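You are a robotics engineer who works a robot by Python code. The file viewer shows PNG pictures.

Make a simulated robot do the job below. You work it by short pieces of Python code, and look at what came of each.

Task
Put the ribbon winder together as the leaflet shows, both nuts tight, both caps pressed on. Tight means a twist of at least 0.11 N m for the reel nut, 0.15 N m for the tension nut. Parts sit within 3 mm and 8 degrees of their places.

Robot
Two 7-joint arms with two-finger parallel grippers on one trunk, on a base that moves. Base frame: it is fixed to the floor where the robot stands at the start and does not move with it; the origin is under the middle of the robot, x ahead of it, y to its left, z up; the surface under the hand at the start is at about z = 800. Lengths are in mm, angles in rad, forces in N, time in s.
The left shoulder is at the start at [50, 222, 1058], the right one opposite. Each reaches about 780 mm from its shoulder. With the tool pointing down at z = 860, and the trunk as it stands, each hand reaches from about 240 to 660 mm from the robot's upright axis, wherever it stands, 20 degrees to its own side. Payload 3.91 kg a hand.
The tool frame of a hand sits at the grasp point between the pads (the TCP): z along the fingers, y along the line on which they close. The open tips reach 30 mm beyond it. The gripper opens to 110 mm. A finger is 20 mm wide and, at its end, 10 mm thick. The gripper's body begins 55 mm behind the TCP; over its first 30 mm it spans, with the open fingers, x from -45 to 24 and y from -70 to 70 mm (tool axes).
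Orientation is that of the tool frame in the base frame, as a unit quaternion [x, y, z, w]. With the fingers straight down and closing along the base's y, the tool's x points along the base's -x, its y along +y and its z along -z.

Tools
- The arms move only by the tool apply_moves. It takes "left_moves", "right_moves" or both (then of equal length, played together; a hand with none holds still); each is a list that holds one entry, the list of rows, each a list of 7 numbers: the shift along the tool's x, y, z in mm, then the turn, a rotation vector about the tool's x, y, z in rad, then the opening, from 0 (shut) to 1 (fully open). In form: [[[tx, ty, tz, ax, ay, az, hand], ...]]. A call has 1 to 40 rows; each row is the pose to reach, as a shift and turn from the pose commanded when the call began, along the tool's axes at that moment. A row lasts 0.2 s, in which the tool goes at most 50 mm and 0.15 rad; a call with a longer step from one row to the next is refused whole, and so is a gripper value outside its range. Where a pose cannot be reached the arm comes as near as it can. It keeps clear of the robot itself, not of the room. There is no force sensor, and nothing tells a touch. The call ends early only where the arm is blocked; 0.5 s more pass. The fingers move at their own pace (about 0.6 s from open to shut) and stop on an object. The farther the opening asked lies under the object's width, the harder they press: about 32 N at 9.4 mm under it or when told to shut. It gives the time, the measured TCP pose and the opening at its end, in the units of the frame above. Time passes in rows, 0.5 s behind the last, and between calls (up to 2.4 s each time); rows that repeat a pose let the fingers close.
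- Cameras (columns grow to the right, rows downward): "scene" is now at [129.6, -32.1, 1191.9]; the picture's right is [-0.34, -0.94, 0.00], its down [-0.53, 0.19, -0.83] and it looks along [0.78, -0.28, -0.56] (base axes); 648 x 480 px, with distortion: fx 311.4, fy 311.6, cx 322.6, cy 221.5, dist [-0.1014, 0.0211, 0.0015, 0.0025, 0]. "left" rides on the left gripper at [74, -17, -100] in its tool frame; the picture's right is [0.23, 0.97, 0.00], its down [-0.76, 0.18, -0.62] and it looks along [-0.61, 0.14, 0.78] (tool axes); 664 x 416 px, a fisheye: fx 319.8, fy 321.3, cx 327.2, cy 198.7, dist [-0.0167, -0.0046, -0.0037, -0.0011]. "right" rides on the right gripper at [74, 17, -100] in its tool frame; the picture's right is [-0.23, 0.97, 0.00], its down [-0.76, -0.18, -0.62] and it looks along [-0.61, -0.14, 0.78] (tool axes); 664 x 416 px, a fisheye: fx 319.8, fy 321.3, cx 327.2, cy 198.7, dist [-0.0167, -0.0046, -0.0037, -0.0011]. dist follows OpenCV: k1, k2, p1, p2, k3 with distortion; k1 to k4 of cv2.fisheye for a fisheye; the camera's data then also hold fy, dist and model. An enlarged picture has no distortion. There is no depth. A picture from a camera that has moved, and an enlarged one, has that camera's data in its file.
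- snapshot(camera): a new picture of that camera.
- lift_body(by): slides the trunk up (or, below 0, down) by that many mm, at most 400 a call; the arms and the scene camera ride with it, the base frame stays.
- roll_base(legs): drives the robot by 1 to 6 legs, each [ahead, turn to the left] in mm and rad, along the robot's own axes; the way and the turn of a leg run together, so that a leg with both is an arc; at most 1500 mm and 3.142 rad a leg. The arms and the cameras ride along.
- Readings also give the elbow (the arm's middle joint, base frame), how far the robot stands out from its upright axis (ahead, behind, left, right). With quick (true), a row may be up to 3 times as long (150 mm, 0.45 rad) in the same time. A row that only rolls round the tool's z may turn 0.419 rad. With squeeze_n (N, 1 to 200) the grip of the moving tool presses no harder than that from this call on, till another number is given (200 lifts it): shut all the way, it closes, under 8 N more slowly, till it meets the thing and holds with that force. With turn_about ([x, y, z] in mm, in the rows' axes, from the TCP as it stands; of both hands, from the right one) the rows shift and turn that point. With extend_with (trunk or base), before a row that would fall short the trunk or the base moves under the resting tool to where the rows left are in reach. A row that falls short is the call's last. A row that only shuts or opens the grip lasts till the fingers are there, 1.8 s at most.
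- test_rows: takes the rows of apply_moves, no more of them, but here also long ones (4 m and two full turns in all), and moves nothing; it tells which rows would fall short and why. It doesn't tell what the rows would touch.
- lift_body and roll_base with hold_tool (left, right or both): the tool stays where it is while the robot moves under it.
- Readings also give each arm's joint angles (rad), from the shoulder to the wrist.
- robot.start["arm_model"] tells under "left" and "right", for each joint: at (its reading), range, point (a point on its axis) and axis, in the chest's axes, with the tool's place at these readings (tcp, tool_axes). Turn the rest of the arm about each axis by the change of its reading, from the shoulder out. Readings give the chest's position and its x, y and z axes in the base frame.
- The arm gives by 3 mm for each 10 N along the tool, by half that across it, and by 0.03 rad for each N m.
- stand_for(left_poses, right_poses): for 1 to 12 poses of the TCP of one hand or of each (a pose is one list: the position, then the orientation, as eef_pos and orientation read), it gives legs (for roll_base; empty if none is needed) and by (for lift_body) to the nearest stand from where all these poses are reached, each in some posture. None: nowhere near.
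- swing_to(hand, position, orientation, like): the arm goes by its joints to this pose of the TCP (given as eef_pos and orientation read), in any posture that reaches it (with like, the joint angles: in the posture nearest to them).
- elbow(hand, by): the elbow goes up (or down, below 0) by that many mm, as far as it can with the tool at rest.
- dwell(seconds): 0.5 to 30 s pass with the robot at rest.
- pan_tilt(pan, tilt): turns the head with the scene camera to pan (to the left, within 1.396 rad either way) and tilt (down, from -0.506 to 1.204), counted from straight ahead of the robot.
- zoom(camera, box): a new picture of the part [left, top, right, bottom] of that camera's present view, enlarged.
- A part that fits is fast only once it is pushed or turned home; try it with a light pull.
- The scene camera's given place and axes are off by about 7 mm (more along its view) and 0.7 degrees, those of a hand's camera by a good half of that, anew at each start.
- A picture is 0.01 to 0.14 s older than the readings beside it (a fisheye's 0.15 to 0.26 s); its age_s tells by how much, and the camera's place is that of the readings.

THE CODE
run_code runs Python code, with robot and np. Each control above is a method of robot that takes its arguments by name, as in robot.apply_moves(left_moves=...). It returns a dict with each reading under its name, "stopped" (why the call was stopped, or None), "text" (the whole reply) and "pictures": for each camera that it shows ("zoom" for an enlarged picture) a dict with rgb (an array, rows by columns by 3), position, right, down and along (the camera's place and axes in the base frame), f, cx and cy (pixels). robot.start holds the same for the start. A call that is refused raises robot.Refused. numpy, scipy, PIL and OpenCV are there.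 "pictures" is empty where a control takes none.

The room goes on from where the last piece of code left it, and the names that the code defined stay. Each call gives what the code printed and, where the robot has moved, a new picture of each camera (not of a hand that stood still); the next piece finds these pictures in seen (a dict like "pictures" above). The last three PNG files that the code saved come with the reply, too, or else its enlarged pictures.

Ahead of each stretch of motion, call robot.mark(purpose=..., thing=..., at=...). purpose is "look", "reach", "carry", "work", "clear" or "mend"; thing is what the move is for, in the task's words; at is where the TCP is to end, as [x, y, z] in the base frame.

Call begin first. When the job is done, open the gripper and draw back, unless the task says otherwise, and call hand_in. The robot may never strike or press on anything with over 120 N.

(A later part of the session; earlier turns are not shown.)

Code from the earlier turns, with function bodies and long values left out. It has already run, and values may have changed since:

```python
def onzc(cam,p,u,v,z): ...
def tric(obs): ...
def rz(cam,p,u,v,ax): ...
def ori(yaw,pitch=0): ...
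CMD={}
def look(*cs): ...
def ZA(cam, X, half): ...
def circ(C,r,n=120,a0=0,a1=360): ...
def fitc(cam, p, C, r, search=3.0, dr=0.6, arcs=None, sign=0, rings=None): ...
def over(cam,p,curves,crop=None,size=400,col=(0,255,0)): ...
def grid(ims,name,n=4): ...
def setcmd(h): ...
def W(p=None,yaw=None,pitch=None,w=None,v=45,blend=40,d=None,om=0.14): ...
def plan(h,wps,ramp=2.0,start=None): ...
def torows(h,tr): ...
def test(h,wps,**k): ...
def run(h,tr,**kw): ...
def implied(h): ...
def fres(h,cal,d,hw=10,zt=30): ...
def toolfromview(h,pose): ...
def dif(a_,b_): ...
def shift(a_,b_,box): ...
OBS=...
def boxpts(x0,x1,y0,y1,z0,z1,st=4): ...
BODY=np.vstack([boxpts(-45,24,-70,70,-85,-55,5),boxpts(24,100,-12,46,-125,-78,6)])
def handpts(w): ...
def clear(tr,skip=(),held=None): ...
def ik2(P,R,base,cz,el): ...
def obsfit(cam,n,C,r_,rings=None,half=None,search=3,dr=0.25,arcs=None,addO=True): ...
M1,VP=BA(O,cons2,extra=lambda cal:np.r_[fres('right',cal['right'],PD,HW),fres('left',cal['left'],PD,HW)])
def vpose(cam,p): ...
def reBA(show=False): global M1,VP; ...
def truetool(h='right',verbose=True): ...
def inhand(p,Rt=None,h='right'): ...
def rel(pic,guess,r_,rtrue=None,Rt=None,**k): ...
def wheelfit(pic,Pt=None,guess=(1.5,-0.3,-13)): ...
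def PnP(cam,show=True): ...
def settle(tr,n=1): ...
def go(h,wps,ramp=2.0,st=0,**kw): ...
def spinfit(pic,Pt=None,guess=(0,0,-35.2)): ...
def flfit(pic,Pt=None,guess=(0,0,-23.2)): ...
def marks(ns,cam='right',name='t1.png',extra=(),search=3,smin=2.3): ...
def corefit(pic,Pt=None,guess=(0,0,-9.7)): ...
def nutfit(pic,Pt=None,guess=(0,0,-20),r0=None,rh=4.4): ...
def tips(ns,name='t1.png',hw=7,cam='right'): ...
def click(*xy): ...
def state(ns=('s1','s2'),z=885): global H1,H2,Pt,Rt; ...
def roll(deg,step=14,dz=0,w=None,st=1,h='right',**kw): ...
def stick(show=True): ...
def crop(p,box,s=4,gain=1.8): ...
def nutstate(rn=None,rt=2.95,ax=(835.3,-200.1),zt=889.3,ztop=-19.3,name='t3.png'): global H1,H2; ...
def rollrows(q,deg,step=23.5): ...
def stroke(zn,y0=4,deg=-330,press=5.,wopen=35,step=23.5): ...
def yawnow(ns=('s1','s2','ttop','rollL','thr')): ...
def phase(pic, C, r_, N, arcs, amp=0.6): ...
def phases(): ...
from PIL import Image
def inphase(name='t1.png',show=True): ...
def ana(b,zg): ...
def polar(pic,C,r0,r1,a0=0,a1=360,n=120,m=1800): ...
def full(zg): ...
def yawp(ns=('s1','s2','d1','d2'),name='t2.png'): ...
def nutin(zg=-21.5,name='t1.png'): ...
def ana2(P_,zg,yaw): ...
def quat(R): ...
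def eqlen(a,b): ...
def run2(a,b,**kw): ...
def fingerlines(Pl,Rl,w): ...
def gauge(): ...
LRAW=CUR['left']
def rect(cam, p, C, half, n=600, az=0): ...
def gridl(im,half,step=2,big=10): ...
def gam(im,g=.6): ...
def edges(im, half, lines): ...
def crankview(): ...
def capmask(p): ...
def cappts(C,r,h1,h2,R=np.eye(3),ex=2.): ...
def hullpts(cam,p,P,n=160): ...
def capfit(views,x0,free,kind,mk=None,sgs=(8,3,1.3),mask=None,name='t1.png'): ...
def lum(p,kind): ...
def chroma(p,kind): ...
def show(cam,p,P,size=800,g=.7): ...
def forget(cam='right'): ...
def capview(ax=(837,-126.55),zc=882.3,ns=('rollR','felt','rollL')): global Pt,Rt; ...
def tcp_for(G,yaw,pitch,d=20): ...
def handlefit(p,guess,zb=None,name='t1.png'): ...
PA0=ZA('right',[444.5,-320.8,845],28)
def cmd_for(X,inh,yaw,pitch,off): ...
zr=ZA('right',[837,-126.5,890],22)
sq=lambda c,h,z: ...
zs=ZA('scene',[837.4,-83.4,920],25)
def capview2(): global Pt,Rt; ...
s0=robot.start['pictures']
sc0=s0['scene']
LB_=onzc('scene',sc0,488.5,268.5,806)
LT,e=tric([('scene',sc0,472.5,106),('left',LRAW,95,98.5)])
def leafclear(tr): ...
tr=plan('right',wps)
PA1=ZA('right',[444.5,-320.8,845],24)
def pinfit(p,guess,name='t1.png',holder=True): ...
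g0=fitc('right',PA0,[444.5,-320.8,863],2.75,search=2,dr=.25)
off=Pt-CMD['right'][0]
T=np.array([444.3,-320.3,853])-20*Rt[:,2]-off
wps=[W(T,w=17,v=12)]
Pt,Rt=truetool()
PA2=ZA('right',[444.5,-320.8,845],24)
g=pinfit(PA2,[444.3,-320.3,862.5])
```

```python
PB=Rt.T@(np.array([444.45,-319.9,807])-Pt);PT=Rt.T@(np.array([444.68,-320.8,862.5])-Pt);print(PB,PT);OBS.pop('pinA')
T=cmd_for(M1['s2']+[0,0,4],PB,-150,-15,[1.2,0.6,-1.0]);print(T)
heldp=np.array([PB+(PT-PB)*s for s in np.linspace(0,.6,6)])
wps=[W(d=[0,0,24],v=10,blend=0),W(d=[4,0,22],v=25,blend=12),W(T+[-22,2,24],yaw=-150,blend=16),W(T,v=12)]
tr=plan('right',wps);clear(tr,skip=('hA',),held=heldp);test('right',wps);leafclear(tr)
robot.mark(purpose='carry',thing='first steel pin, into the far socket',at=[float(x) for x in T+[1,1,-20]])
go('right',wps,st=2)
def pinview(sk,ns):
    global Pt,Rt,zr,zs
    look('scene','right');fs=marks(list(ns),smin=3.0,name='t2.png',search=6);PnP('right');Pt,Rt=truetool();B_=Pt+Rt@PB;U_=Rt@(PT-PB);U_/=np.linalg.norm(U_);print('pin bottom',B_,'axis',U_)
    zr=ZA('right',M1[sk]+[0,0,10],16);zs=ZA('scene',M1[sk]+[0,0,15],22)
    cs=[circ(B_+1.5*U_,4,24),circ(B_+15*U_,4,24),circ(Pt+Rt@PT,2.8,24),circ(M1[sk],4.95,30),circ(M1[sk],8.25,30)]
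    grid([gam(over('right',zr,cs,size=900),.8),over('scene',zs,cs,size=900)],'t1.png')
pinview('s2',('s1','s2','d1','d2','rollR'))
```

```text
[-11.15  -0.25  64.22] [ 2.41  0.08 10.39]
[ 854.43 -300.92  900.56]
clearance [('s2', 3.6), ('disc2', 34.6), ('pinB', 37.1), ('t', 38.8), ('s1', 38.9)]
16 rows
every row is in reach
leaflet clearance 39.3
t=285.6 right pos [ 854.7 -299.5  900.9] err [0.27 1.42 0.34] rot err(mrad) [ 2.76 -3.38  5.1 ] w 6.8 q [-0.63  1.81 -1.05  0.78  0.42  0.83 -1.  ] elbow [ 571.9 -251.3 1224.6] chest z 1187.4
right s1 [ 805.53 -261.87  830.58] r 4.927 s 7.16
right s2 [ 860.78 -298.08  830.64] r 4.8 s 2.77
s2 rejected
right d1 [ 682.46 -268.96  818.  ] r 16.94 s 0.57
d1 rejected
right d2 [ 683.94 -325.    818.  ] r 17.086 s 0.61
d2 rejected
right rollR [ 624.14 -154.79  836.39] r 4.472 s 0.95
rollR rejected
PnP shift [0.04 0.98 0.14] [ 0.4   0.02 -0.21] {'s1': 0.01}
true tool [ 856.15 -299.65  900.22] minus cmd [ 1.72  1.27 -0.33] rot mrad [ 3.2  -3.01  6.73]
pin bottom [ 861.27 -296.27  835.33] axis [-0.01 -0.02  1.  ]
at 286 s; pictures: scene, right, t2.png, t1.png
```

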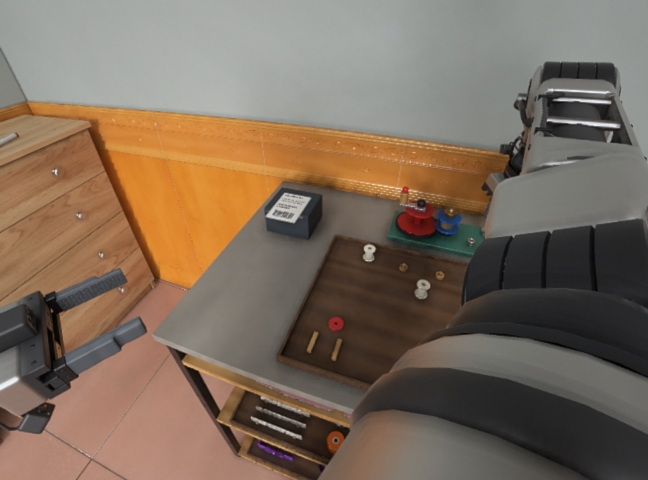

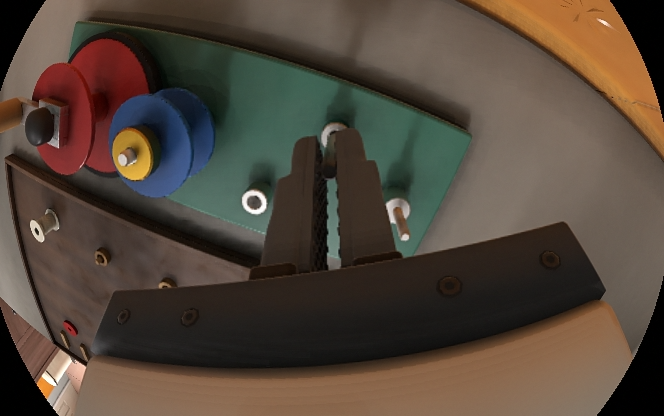

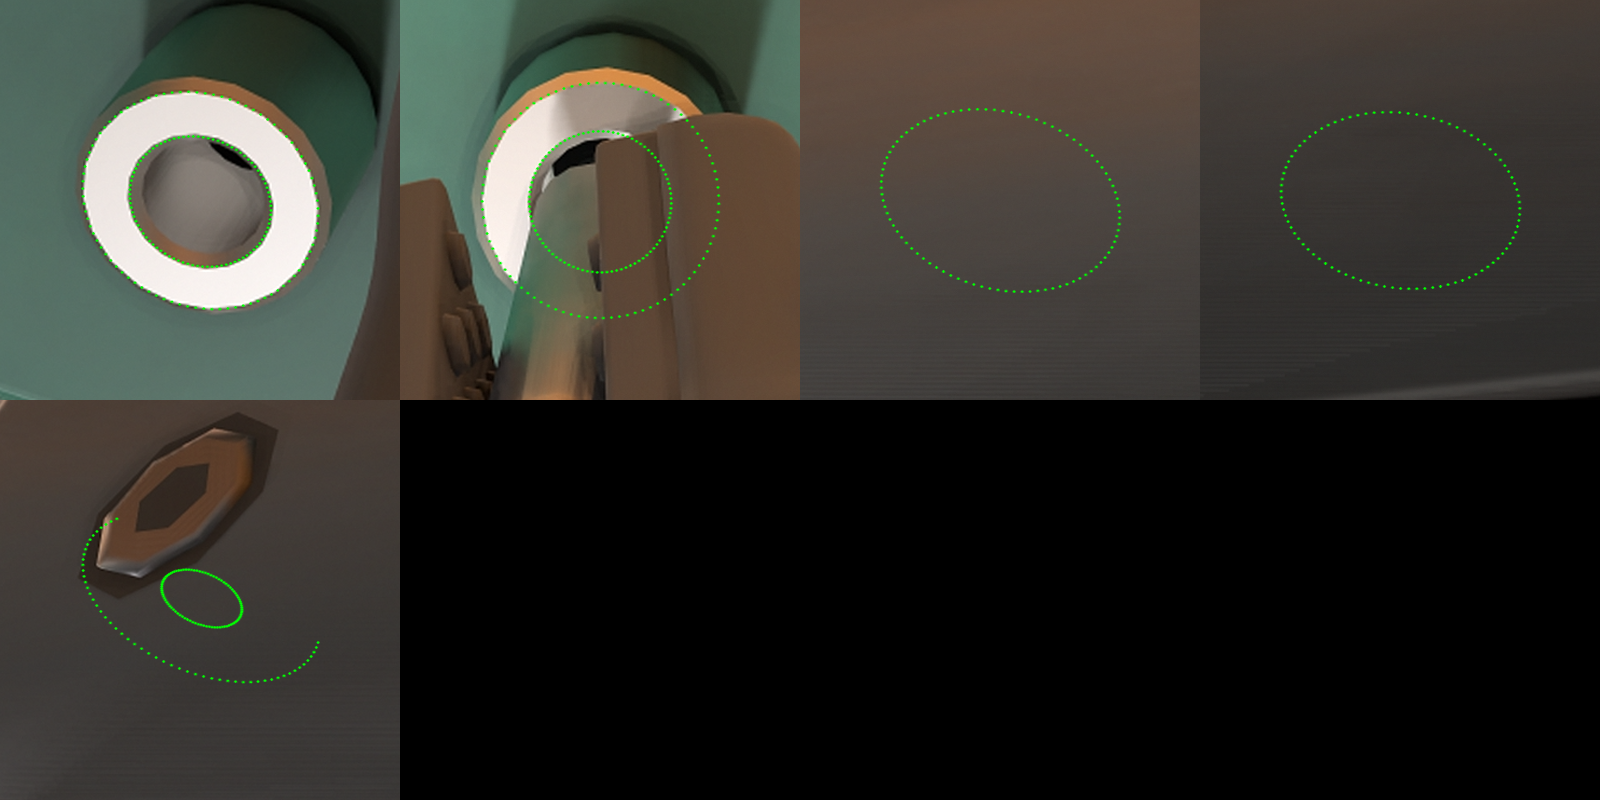

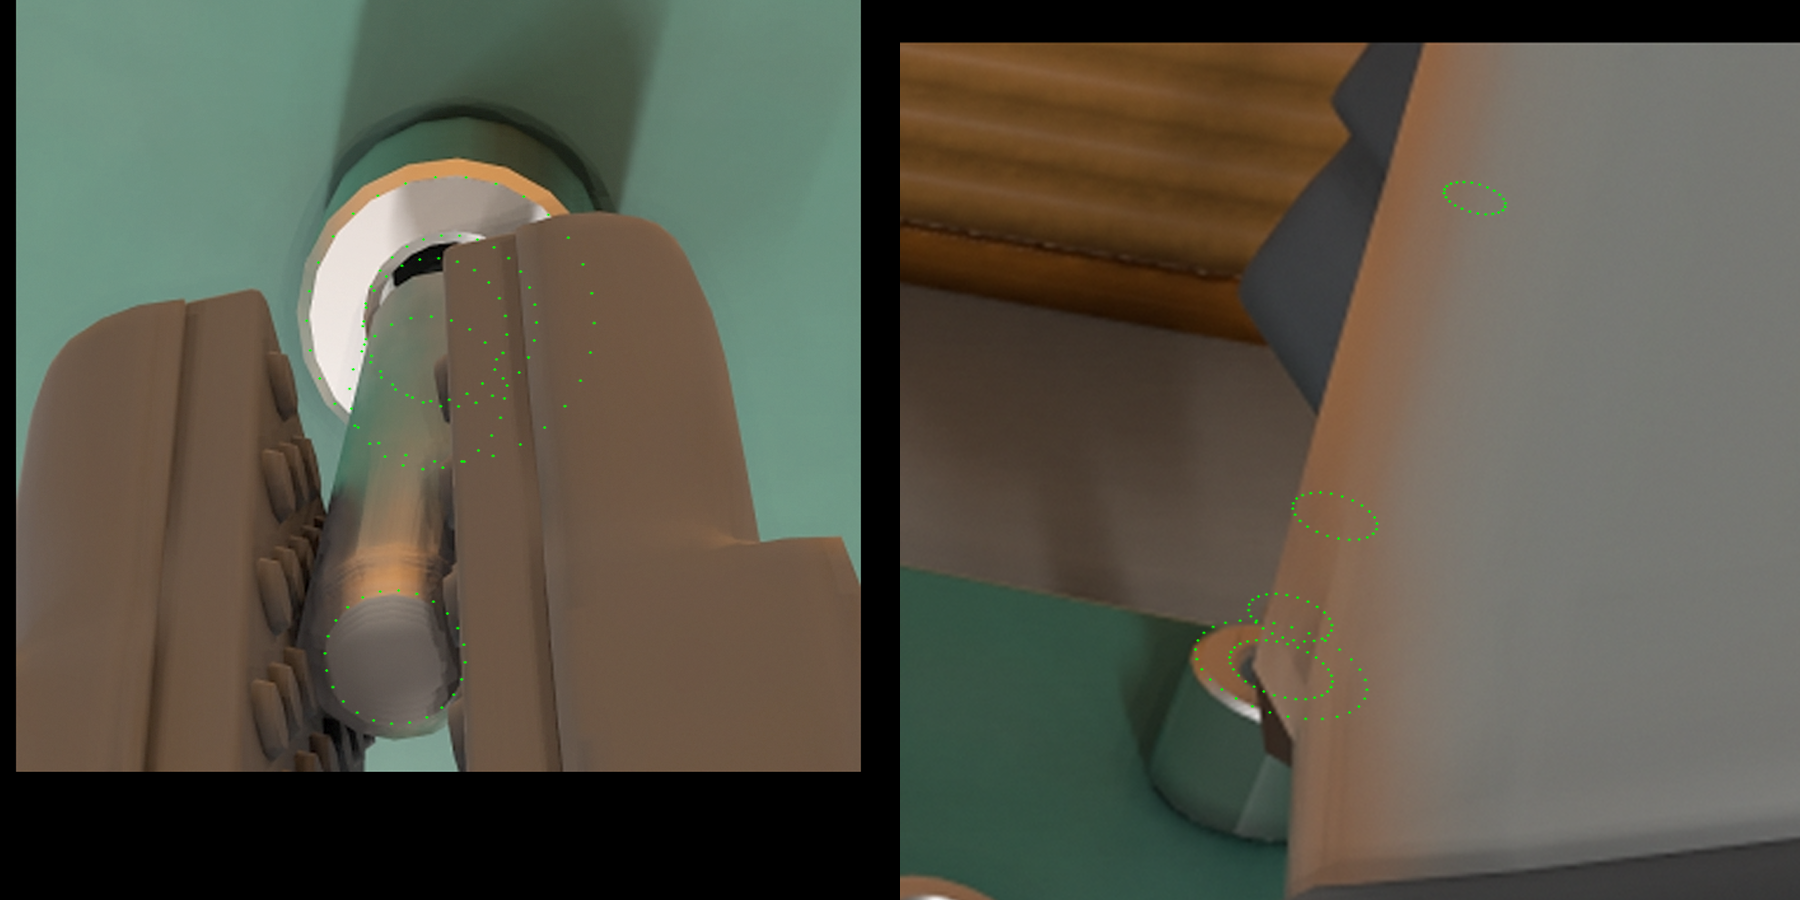

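```python
go('right',[W(d=[-0.4,-0.5,-2],v=3,blend=0),W(d=[0,0,-7],v=3,blend=0),W(d=[0,0,-12],v=4)],ramp=0,st=2)
pinview('s2',('s1','thr','rollL'))
```

```text
t=287.5 right pos [ 855.1 -300.3  880.9] err [1.07 1.12 1.34] rot err(mrad) [ 2.5  -3.45  7.02] w 6.8 q [-0.68  1.75 -0.93  0.73  0.32  0.81 -0.97] elbow [ 571.1 -258.4 1207.9] chest z 1187.5
right s1 [ 806.16 -261.05  830.58] r 4.924 s 7.17
right thr [ 836.38 -200.41  889.3 ] r 2.951 s 7.09
right rollL [693.15 -29.73 836.27] r 4.386 s 7.5
PnP shift [-1.08  0.43  0.03] [ 0.41 -1.97  2.  ] {'rollL': 0.04, 's1': 0.07, 'thr': 0.05}
true tool [ 855.97 -299.97  878.93] minus cmd [ 1.94  1.45 -0.63] rot mrad [ 2.88 -5.06  7.64]
pin bottom [ 861.21 -296.61  814.05] axis [-0.01 -0.02  1.  ]
at 288 s; pictures: scene, right, t2.png, t1.png
```

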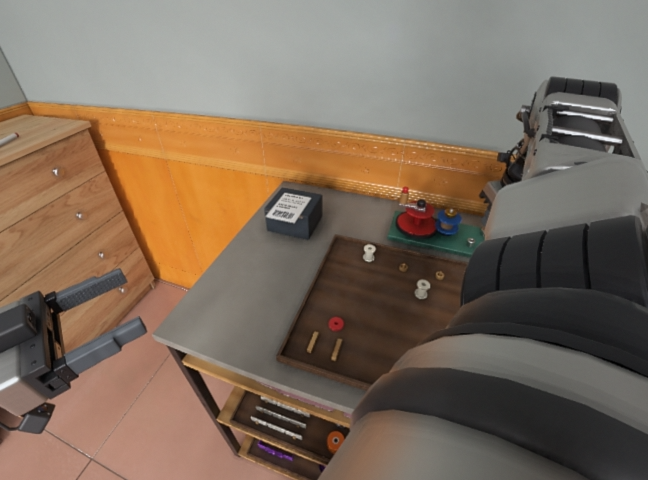

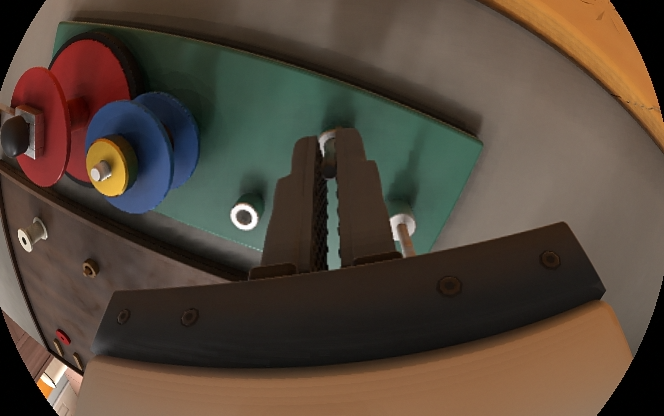

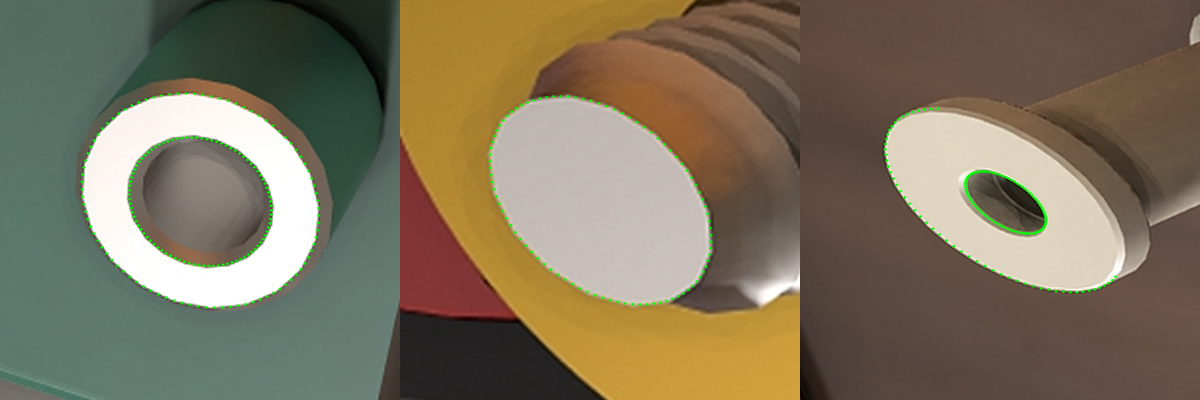

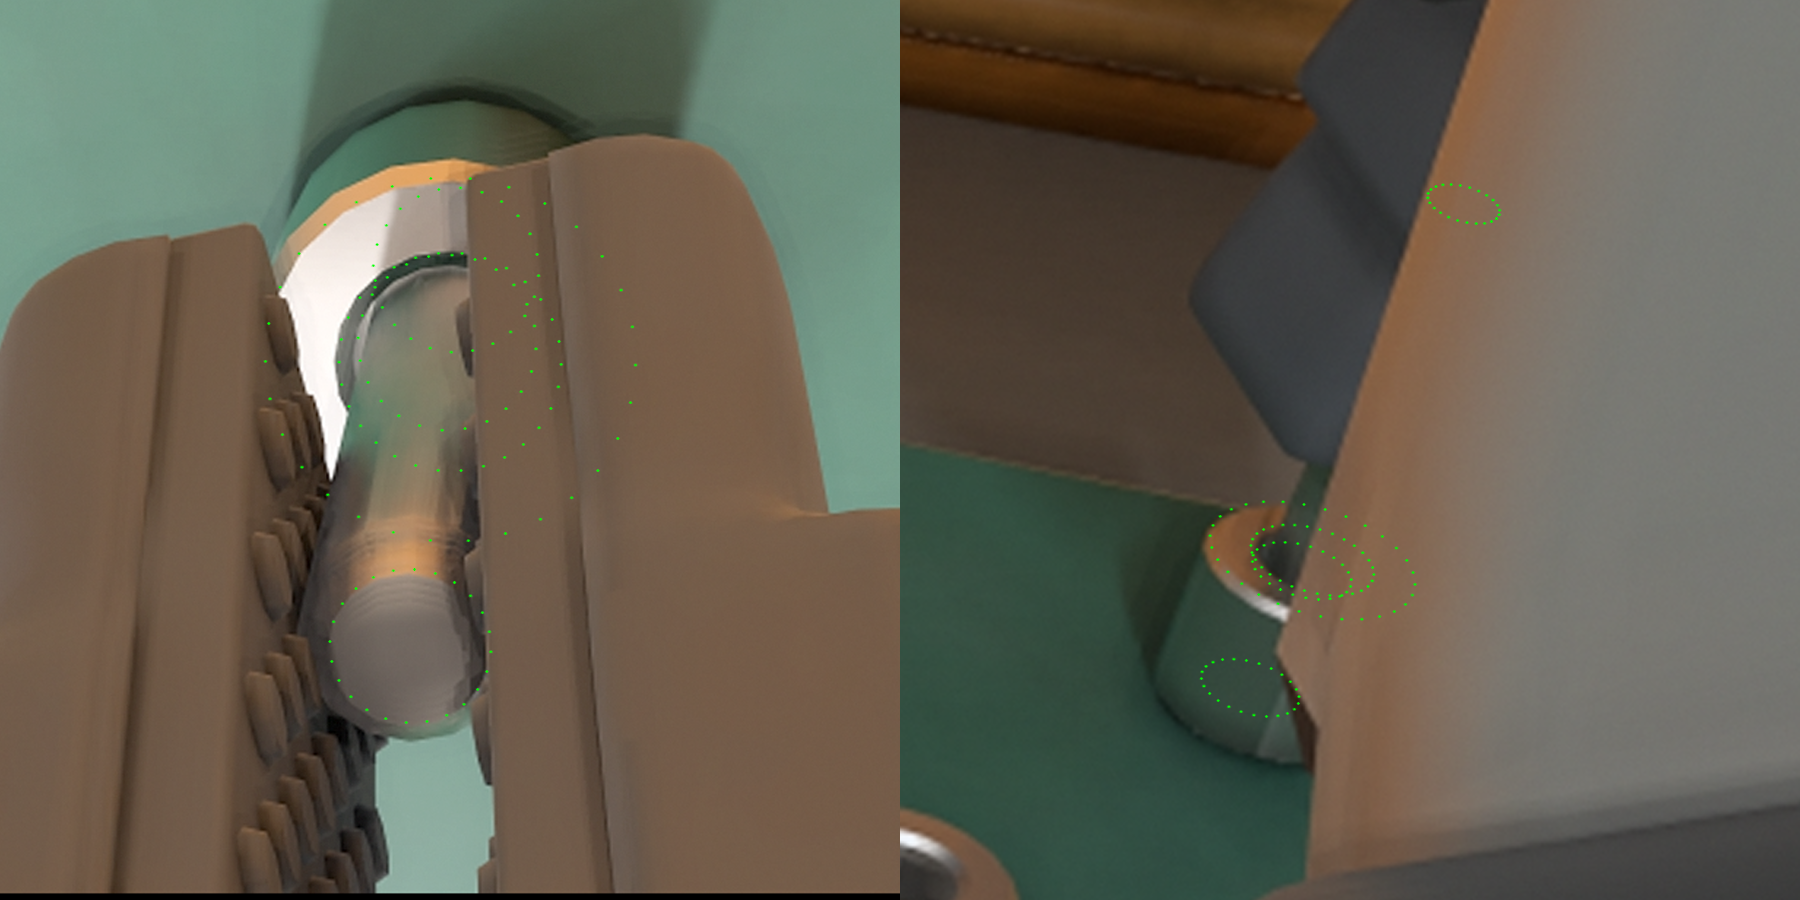

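```python
go('right',[W(d=[0,0,-4],v=2.5)],ramp=0,st=2)
pinview('s2',('s1','thr','rollL'));print('pin top',Pt+Rt@PT)
```

```text
t=288.4 right pos [ 855.2 -300.1  880.8] err [1.17 1.32 5.24] rot err(mrad) [ 1.17 -6.13  7.22] w 6.8 q [-0.69  1.74 -0.91  0.72  0.3   0.81 -0.96] elbow [ 570.4 -261.5 1205. ] chest z 1187.3
right s1 [ 805.85 -260.44  830.58] r 4.938 s 6.95
right thr [ 835.9  -199.42  889.3 ] r 2.973 s 7.1
right rollL [692.2  -28.62 836.27] r 4.4 s 7.5
PnP shift [-0.99 -0.17 -0.46] [ 0.21 -1.48  0.83] {'rollL': 0.03, 's1': 0.05, 'thr': 0.04}
true tool [ 856.02 -299.8   878.89] minus cmd [1.98 1.61 3.34] rot mrad [ 0.63 -6.23  9.15]
pin bottom [ 861.33 -296.58  814.01] axis [-0.02 -0.01  1.  ]
pin top [ 860.44 -297.31  869.51]
at 288 s; pictures: scene, left, t2.png, t1.png
```

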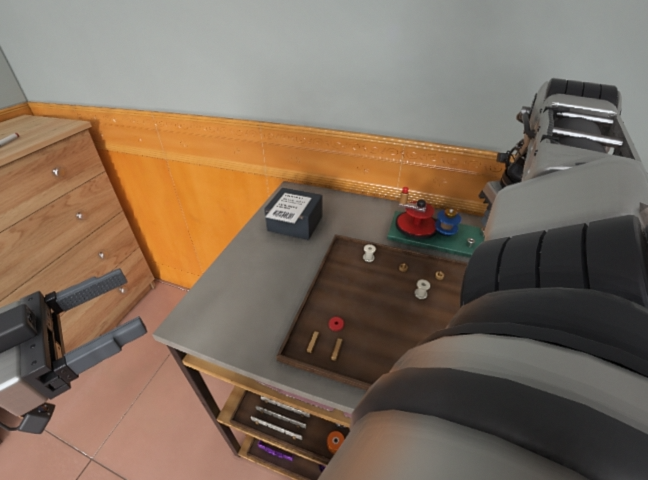

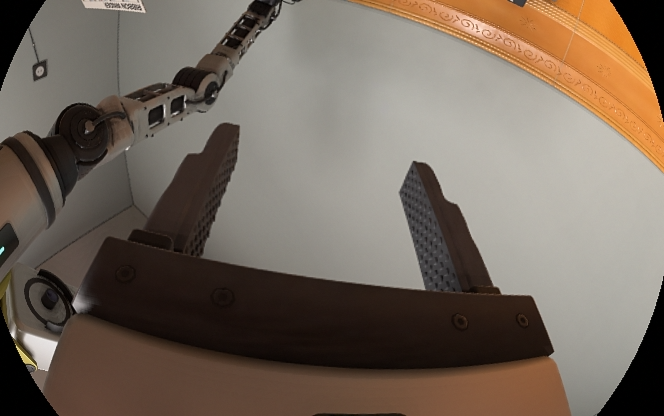

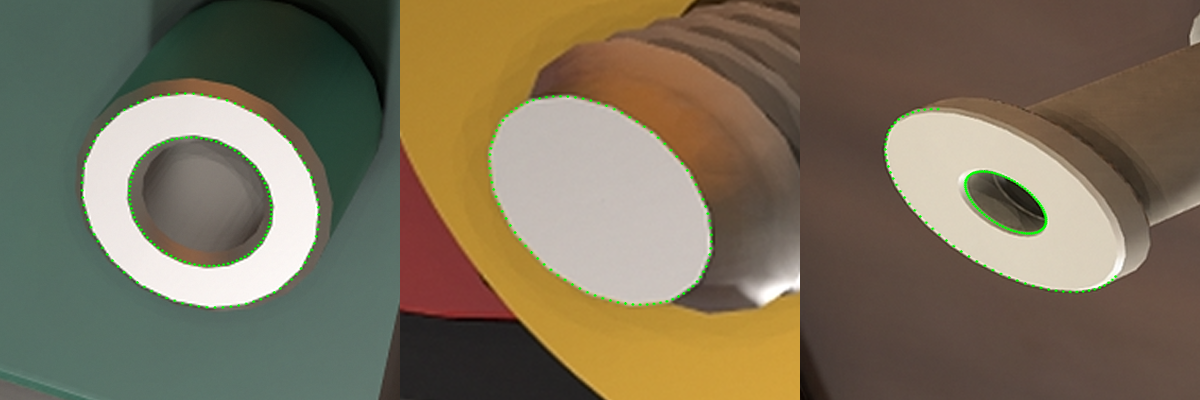

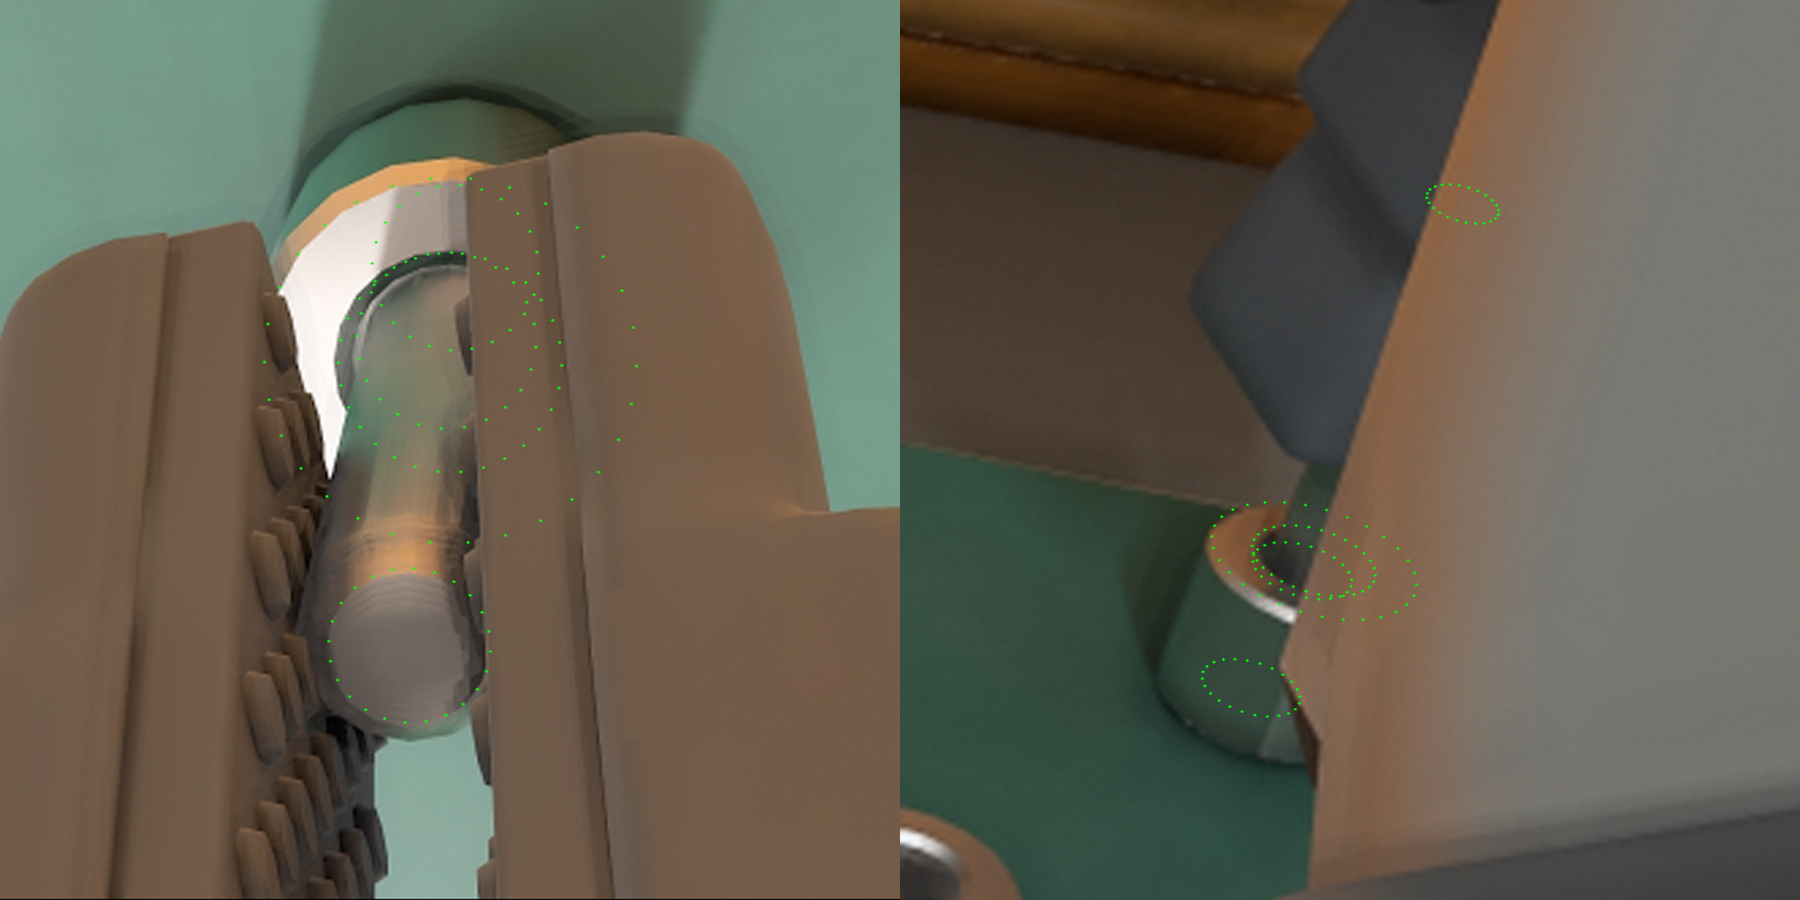

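```python
robot.mark(purpose='clear',thing='first steel pin',at=[855,-300,920])
go('right',[W(d=[0,0,3.5],v=5,blend=0),W(d=[0,0,0.01],w=20)],ramp=0)
look('right');fs=marks(['s1','thr','rollL'],smin=3.0,name='t2.png',search=6);PnP('right');PS2=ZA('right',[860.5,-297.2,860],14)
g=fitc('right',PS2,[860.5,-297.2,869.5],2.8,search=2,dr=.15);print('pin s2 top',g['C']);OBS['pin2']=(860.6,-297.2,4,870)
T=np.array([444.3,-376,873.])
wps=[W(d=[0,0,38],v=25,blend=18),W(T+[25,6,48],yaw=-96,pitch=0,w=22,blend=20),W(T+[-1.2,1.0,28],v=20)]
tr=plan('right',wps);clear(tr);leafclear(tr);test('right',wps)
robot.mark(purpose='reach',thing='second steel pin',at=[float(x) for x in T])
go('right',wps,st=2)
look('scene','right');fs=marks(['nut2','d1','d2'],smin=3.5,name='t2.png',search=6);PnP('right');Pt,Rt=truetool()
PB1=ZA('right',[444.3,-376,845],24);g=pinfit(PB1,[444.3,-376,862.5])
```

```text
t=289.2 right pos [ 854.1 -300.9  878.5] err [ 0.07  0.52 -0.57] rot err(mrad) [ 2.57 -3.71  7.54] w 20.7 q [-0.68  1.75 -0.93  0.74  0.31  0.8  -0.97] elbow [ 569.8 -260.2 1209.8] chest z 1186.6
right s1 [ 803.94 -260.12  830.58] r 4.977 s 5.51
right thr [ 833.71 -198.23  889.3 ] r 3.004 s 6.98
right rollL [689.16 -26.87 836.27] r 4.436 s 7.37
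PnP shift [ 0.38 -0.37 -1.56] [-0.02 -0.88 -0.42] {'rollL': 0.03, 's1': 0.02, 'thr': 0.01}
pin s2 top [ 860.45 -297.24  869.5 ]
clearance [('pin2', 5.6), ('pinB', 8.3), ('s2', 21.9), ('t', 26.1), ('tc', 35.9)]
leaflet clearance 32.0
14 rows
every row is in reach
t=292.5 right pos [ 444.  -376.   898.5] err [ 0.9 -1.  -2.5] rot err(mrad) [ 2.83 -0.15  5.65] w 21.6 q [ 0.48  2.46 -2.25  2.33  0.29 -0.01 -2.62] elbow [ 432.9 -362.  1380.4] chest z 1186.8
right nut2 [ 479.46 -385.24  822.22] r 3.395 s 5.39
d1 out of view
d2 out of view
PnP shift [-0.2   0.09 -0.05] [ 0.04  0.08 -0.03] {'nut2': 0.0}
true tool [ 445.78 -375.63  898.95] minus cmd [ 2.68 -0.63 -2.05] rot mrad [ 1.38 -0.08  5.74]
tip [ 443.87 -375.85  862.5 ] 2.78 3.32
holder [ 443.9  -374.99  826.  ] 8.68 tip on it (np.float64(0.2535245438888965), np.float64(863.9820923655546))
at 293 s; pictures: scene, right, left, t2.png, t1.png
```

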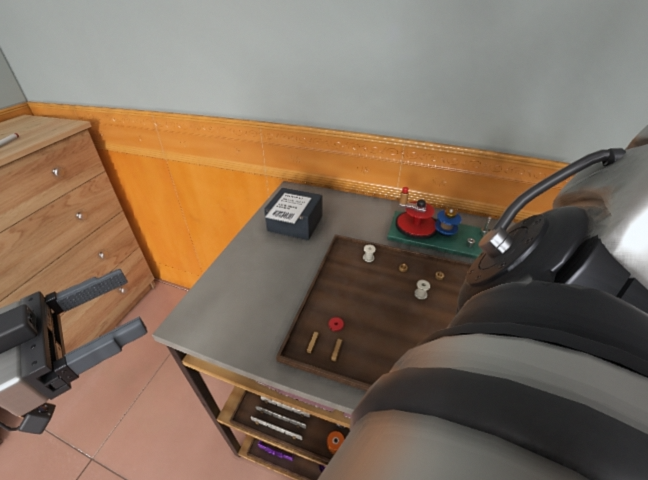

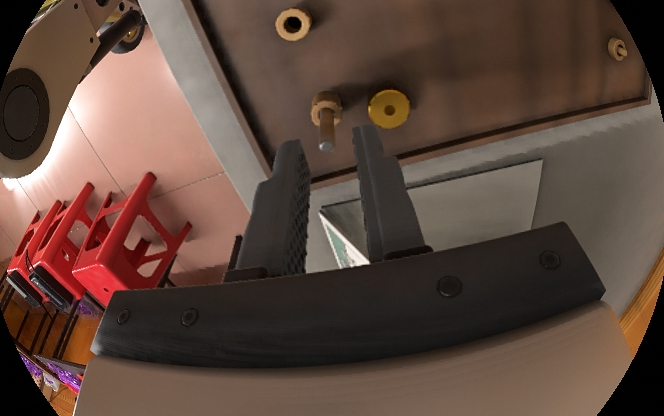

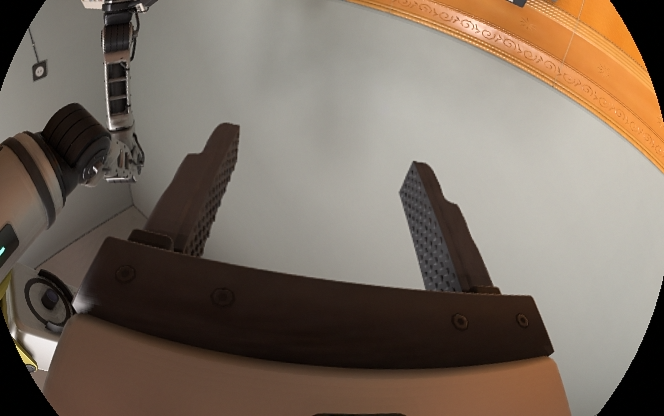

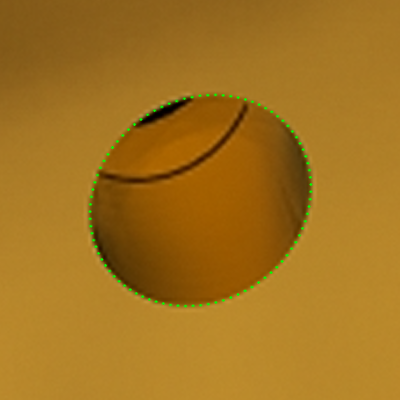

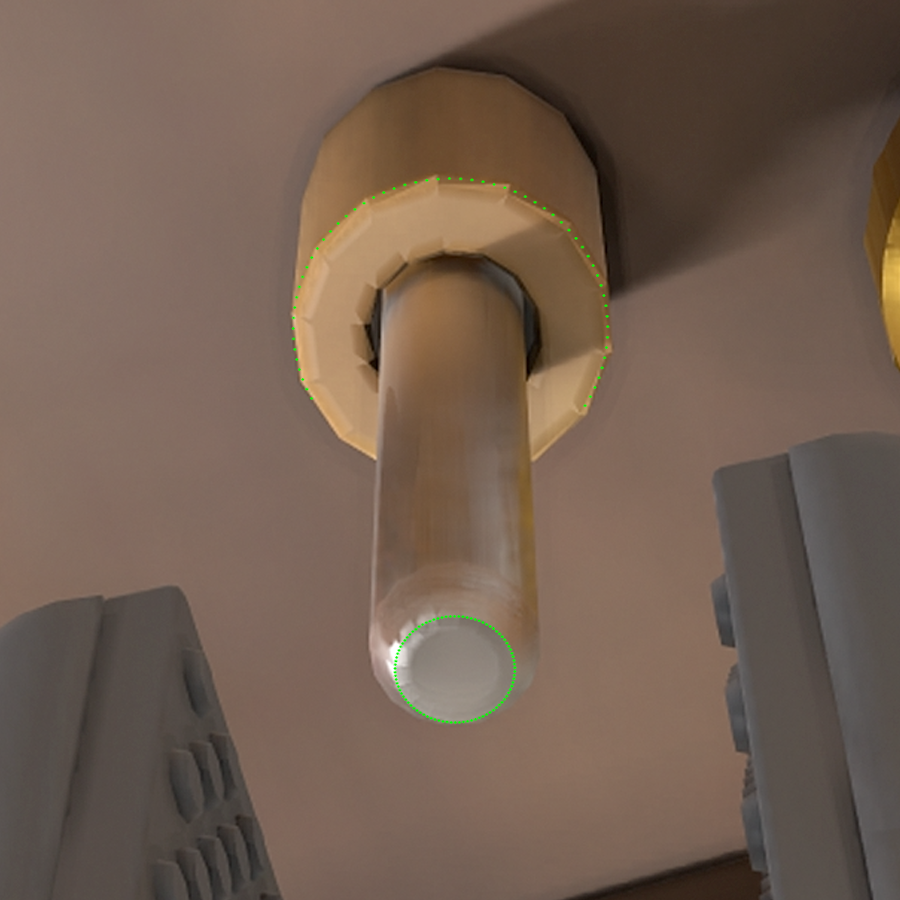

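```python
off=Pt-CMD['right'][0];T=np.array([443.9,-375.5,873])-off+[0.3,0,-0.3];print(T)
go('right',[W(T,w=17,v=12)],ramp=1)
go('right',[W(w=0)],ramp=0,squeeze_n=22)
look('right');fs=marks(['nut2','d2'],smin=3.5,name='t2.png',search=6);PnP('right');Pt,Rt=truetool()
PB2=ZA('right',[444.3,-376,845],24);g=pinfit(PB2,[443.9,-375.8,862.5])
```

```text
[ 441.52 -374.87  874.75]
t=293.8 right pos [ 442.  -375.5  873.5] err [ 0.48 -0.63 -1.25] rot err(mrad) [ 2.83 -0.15  5.65] w 17.8 q [ 0.59  2.4  -2.32  2.3   0.27 -0.08 -2.62] elbow [ 437.4 -377.6 1353.8] chest z 1186.8
t=294.5 right pos [ 442.  -375.5  873.5] err [ 0.48 -0.63 -1.25] rot err(mrad) [ 2.68 -2.97  5.65] w 6.8 q [ 0.59  2.4  -2.32  2.3   0.27 -0.08 -2.62] elbow [ 437.4 -377.6 1353.8] chest z 1186.8
right nut2 [ 480.28 -385.76  822.22] r 3.395 s 4.82
d2 out of view
PnP shift [-0.94  0.43 -0.32] [ 0.2   0.31 -0.15] {'nut2': 0.0}
true tool [ 443.21 -376.14  873.45] minus cmd [ 1.69 -1.27 -1.3 ] rot mrad [1.92 0.35 5.89]
tip [ 443.15 -375.88  862.5 ] 2.76 3.04
holder [ 443.78 -374.69  826.  ] 8.41 tip on it (np.float64(0.23750735111602927), np.float64(864.4570357287795))
at 295 s; pictures: scene, right, t2.png, t1.png
```

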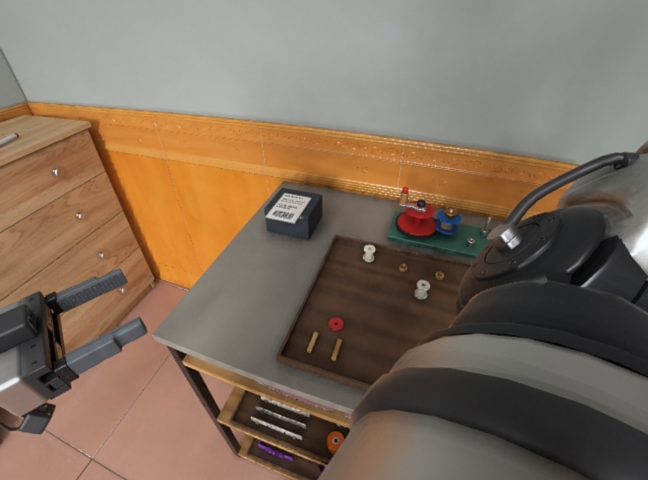

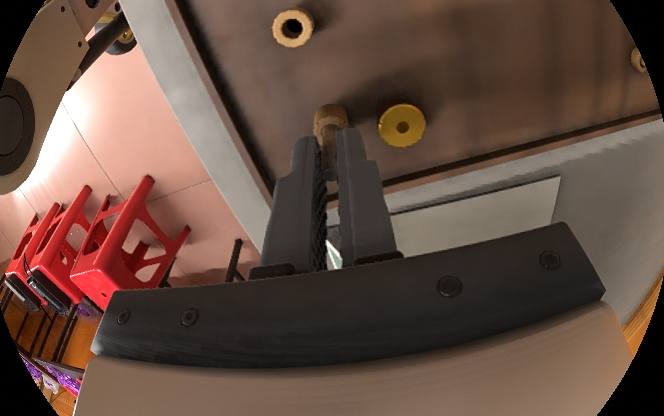

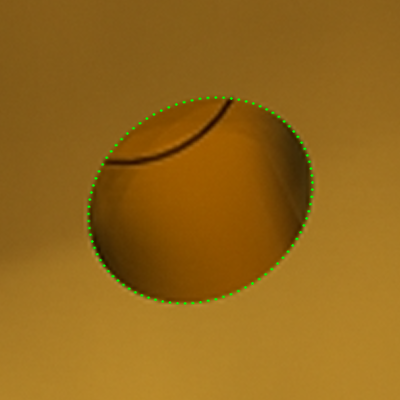

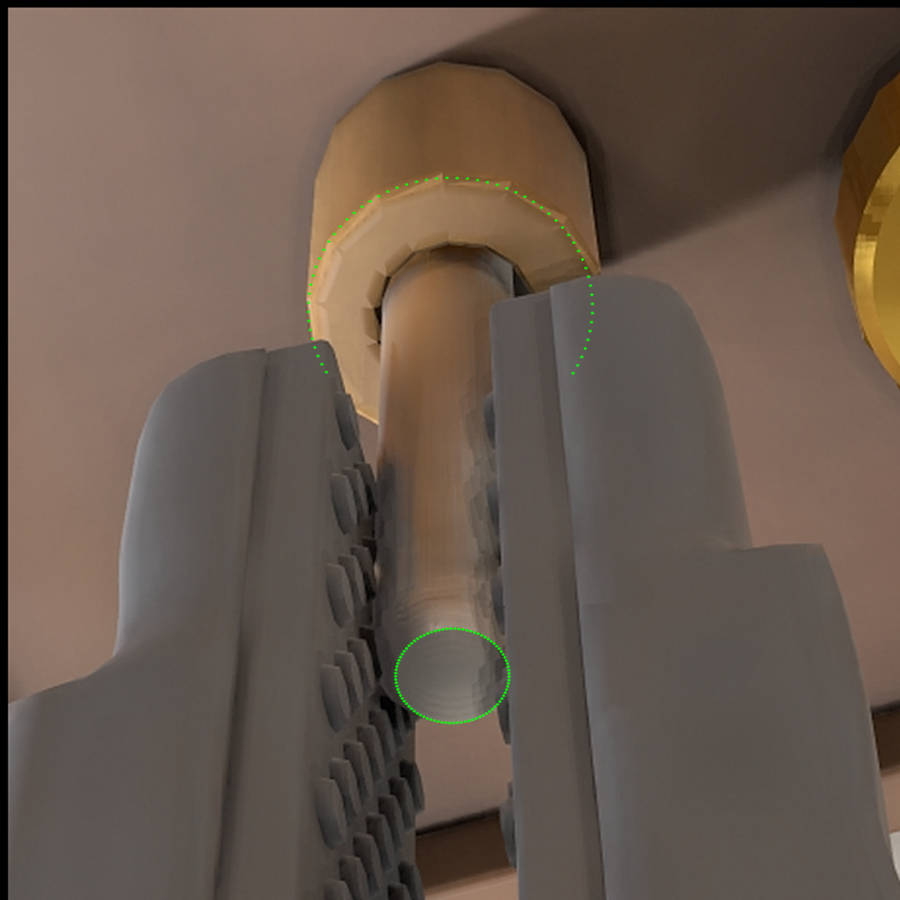

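```python
PB=Rt.T@(np.array([443.35,-375.3,808.5])-Pt);PT=Rt.T@(np.array([443.15,-375.8,862.5])-Pt);print(PB,PT);OBS.pop('pinB')
T=cmd_for(M1['s1']+[0,0,4],PB,-96,0,[1.5,1.0,-0.6]);print(T)
heldp=np.array([PB+(PT-PB)*s for s in np.linspace(0,.6,6)])
wps=[W(d=[0,0,22],v=10,blend=0),W(d=[4,1,24],v=25,blend=12),W(T+[-22,-7,22],blend=16),W(T,v=12)]
tr=plan('right',wps);clear(tr,skip=('hB',),held=heldp);test('right',wps);leafclear(tr)
robot.mark(purpose='carry',thing='second steel pin, into the near socket',at=[float(x) for x in T+[1,1,-19]])
go('right',wps,st=2)
pinview('s1',('d1','d2','rollR','nut2'))
```

```text
[ 0.73  0.1  64.95] [ 0.31 -0.08 10.95]
[ 803.82 -262.48  900.13]
clearance [('s1', 3.2), ('nut2', 26.8), ('fl2', 28.5), ('disc2', 34.0), ('disc1', 37.3)]
16 rows
every row is in reach
leaflet clearance 32.1
t=298.4 right pos [ 803.7 -261.5  899.5] err [-0.12  0.98 -0.63] rot err(mrad) [ 2.83 -0.15  5.65] w 6.8 q [-0.74  1.97 -0.93  0.97  0.17  0.9  -1.69] elbow [ 574.4 -215.  1251.8] chest z 1186.9
right d1 [ 680.63 -268.49  818.  ] r 16.84 s 8.52
right d2 [ 680.43 -323.8   818.  ] r 17.074 s 6.67
right rollR [ 619.72 -156.82  836.39] r 4.392 s 8.37
right nut2 [ 478.29 -376.61  822.22] r 3.257 s 2.39
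nut2 rejected
PnP shift [-1.79  0.54 -1.07] [2.18 0.87 3.63] {'rollR': 0.17, 'd1': 0.22, 'd2': 0.09}
true tool [ 805.45 -261.41  898.36] minus cmd [ 1.64  1.07 -1.77] rot mrad [2.61 0.74 7.86]
pin bottom [ 805.57 -260.53  833.41] axis [-0.   -0.01  1.  ]
at 298 s; pictures: scene, right, t2.png, t1.png
```

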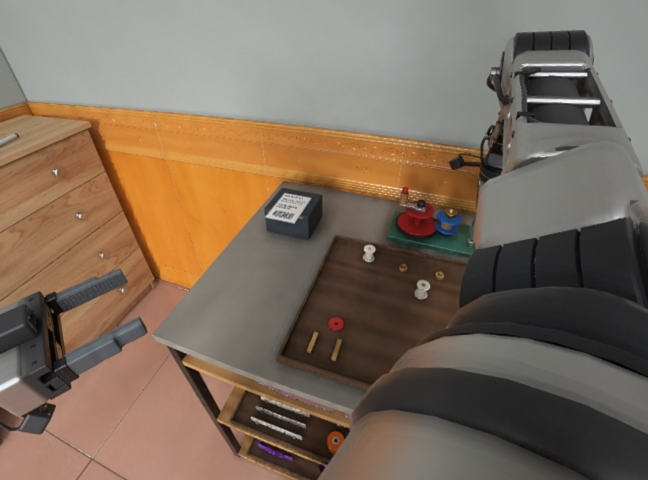

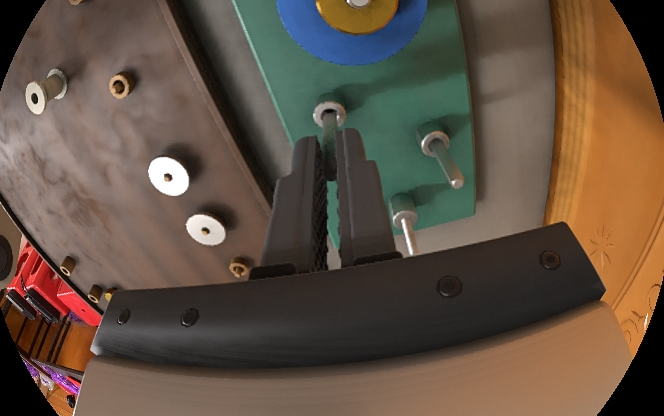

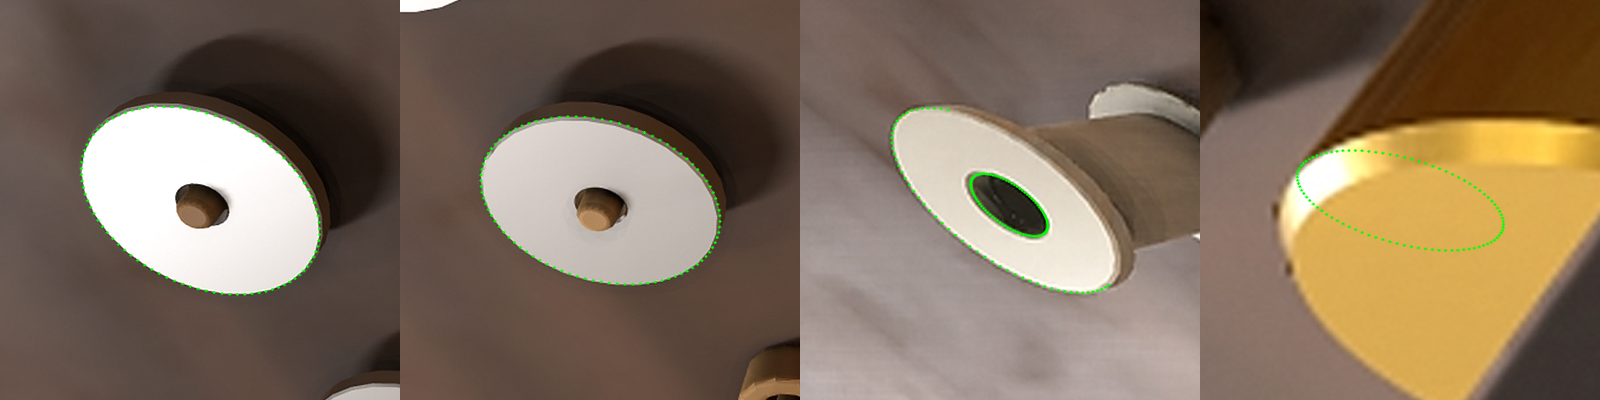

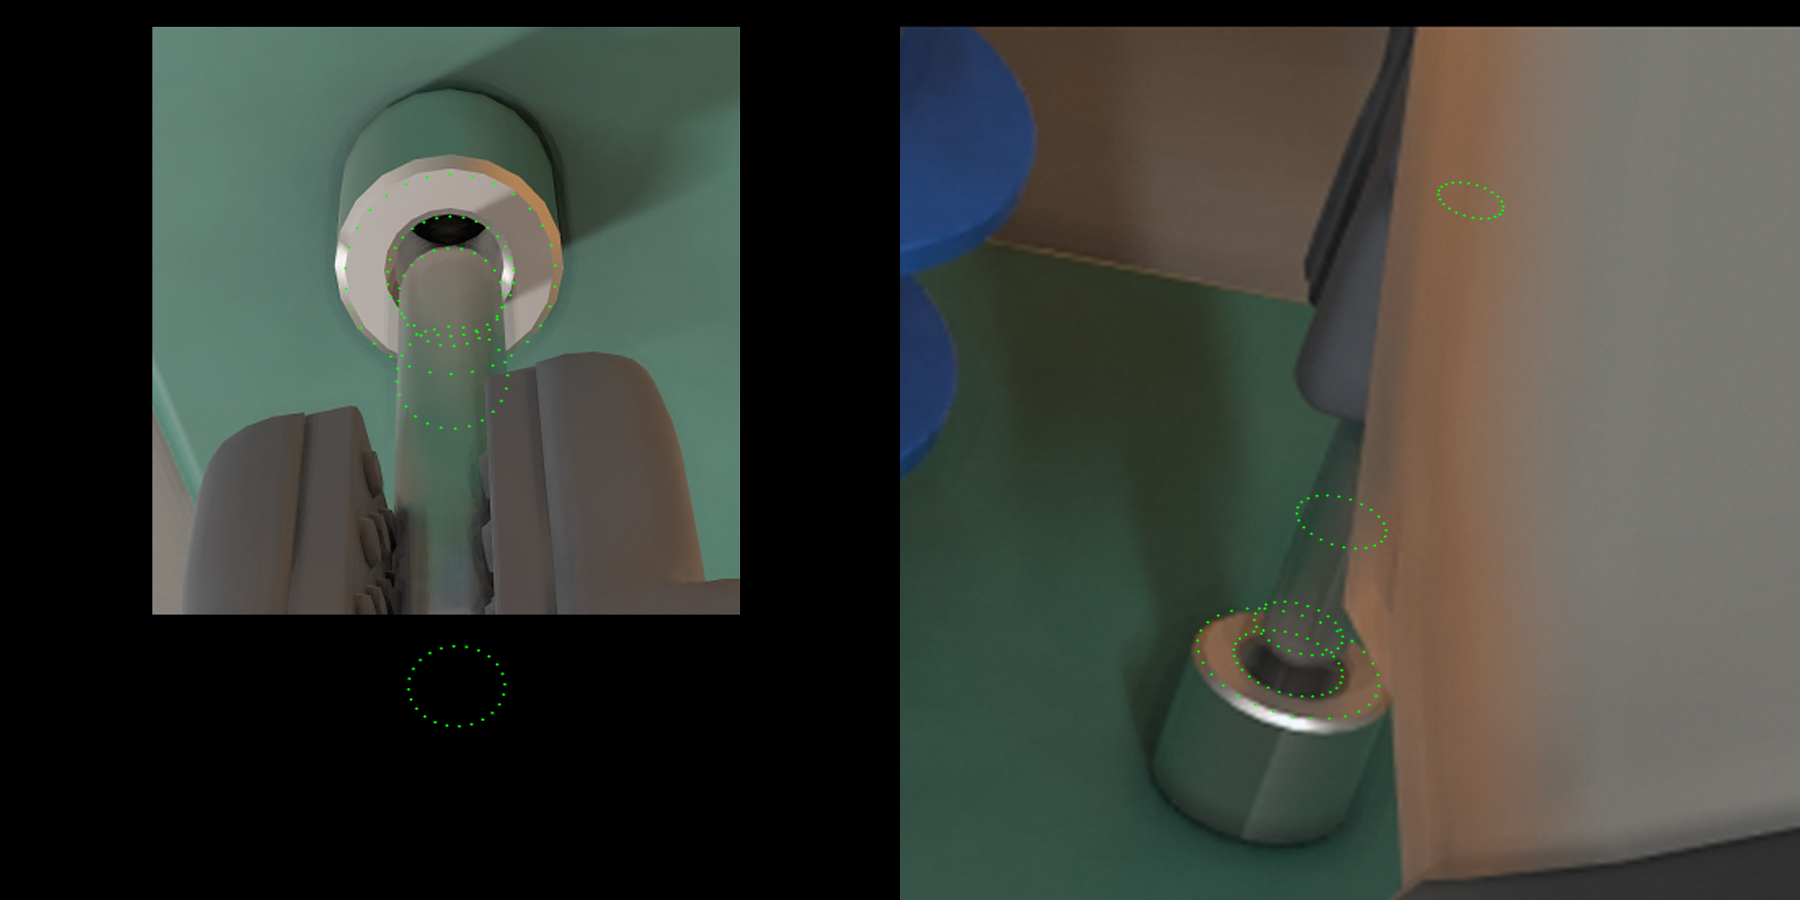

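```python
go('right',[W(d=[0,0,-7],v=3,blend=0),W(d=[0,0,-12],v=4)],ramp=0,st=2)
pinview('s1',('d1','d2','rollR'));print('pin top',Pt+Rt@PT)
```

```text
t=300.1 right pos [ 804.4 -261.4  882.5] err [0.58 1.08 1.37] rot err(mrad) [ 2.68 -2.97  5.65] w 6.8 q [-0.8   1.93 -0.84  0.94  0.13  0.88 -1.67] elbow [ 578.2 -220.  1239.2] chest z 1186.9
right d1 [ 678.36 -268.77  818.  ] r 16.825 s 8.18
right d2 [ 678.16 -323.9   818.  ] r 17.023 s 6.74
right rollR [ 617.5  -157.16  836.39] r 4.386 s 8.2
PnP shift [ 0.46  0.97 -0.73] [1.85 0.18 3.91] {'rollR': 0.14, 'd1': 0.25, 'd2': 0.15}
true tool [ 805.79 -261.03  880.91] minus cmd [ 1.97  1.45 -0.23] rot mrad [ 3.13 -1.79  8.4 ]
pin bottom [ 806.07 -260.12  815.96] axis [-0.01 -0.01  1.  ]
pin top [ 805.76 -260.68  869.95]
at 300 s; pictures: scene, right, left, t2.png, t1.png
```

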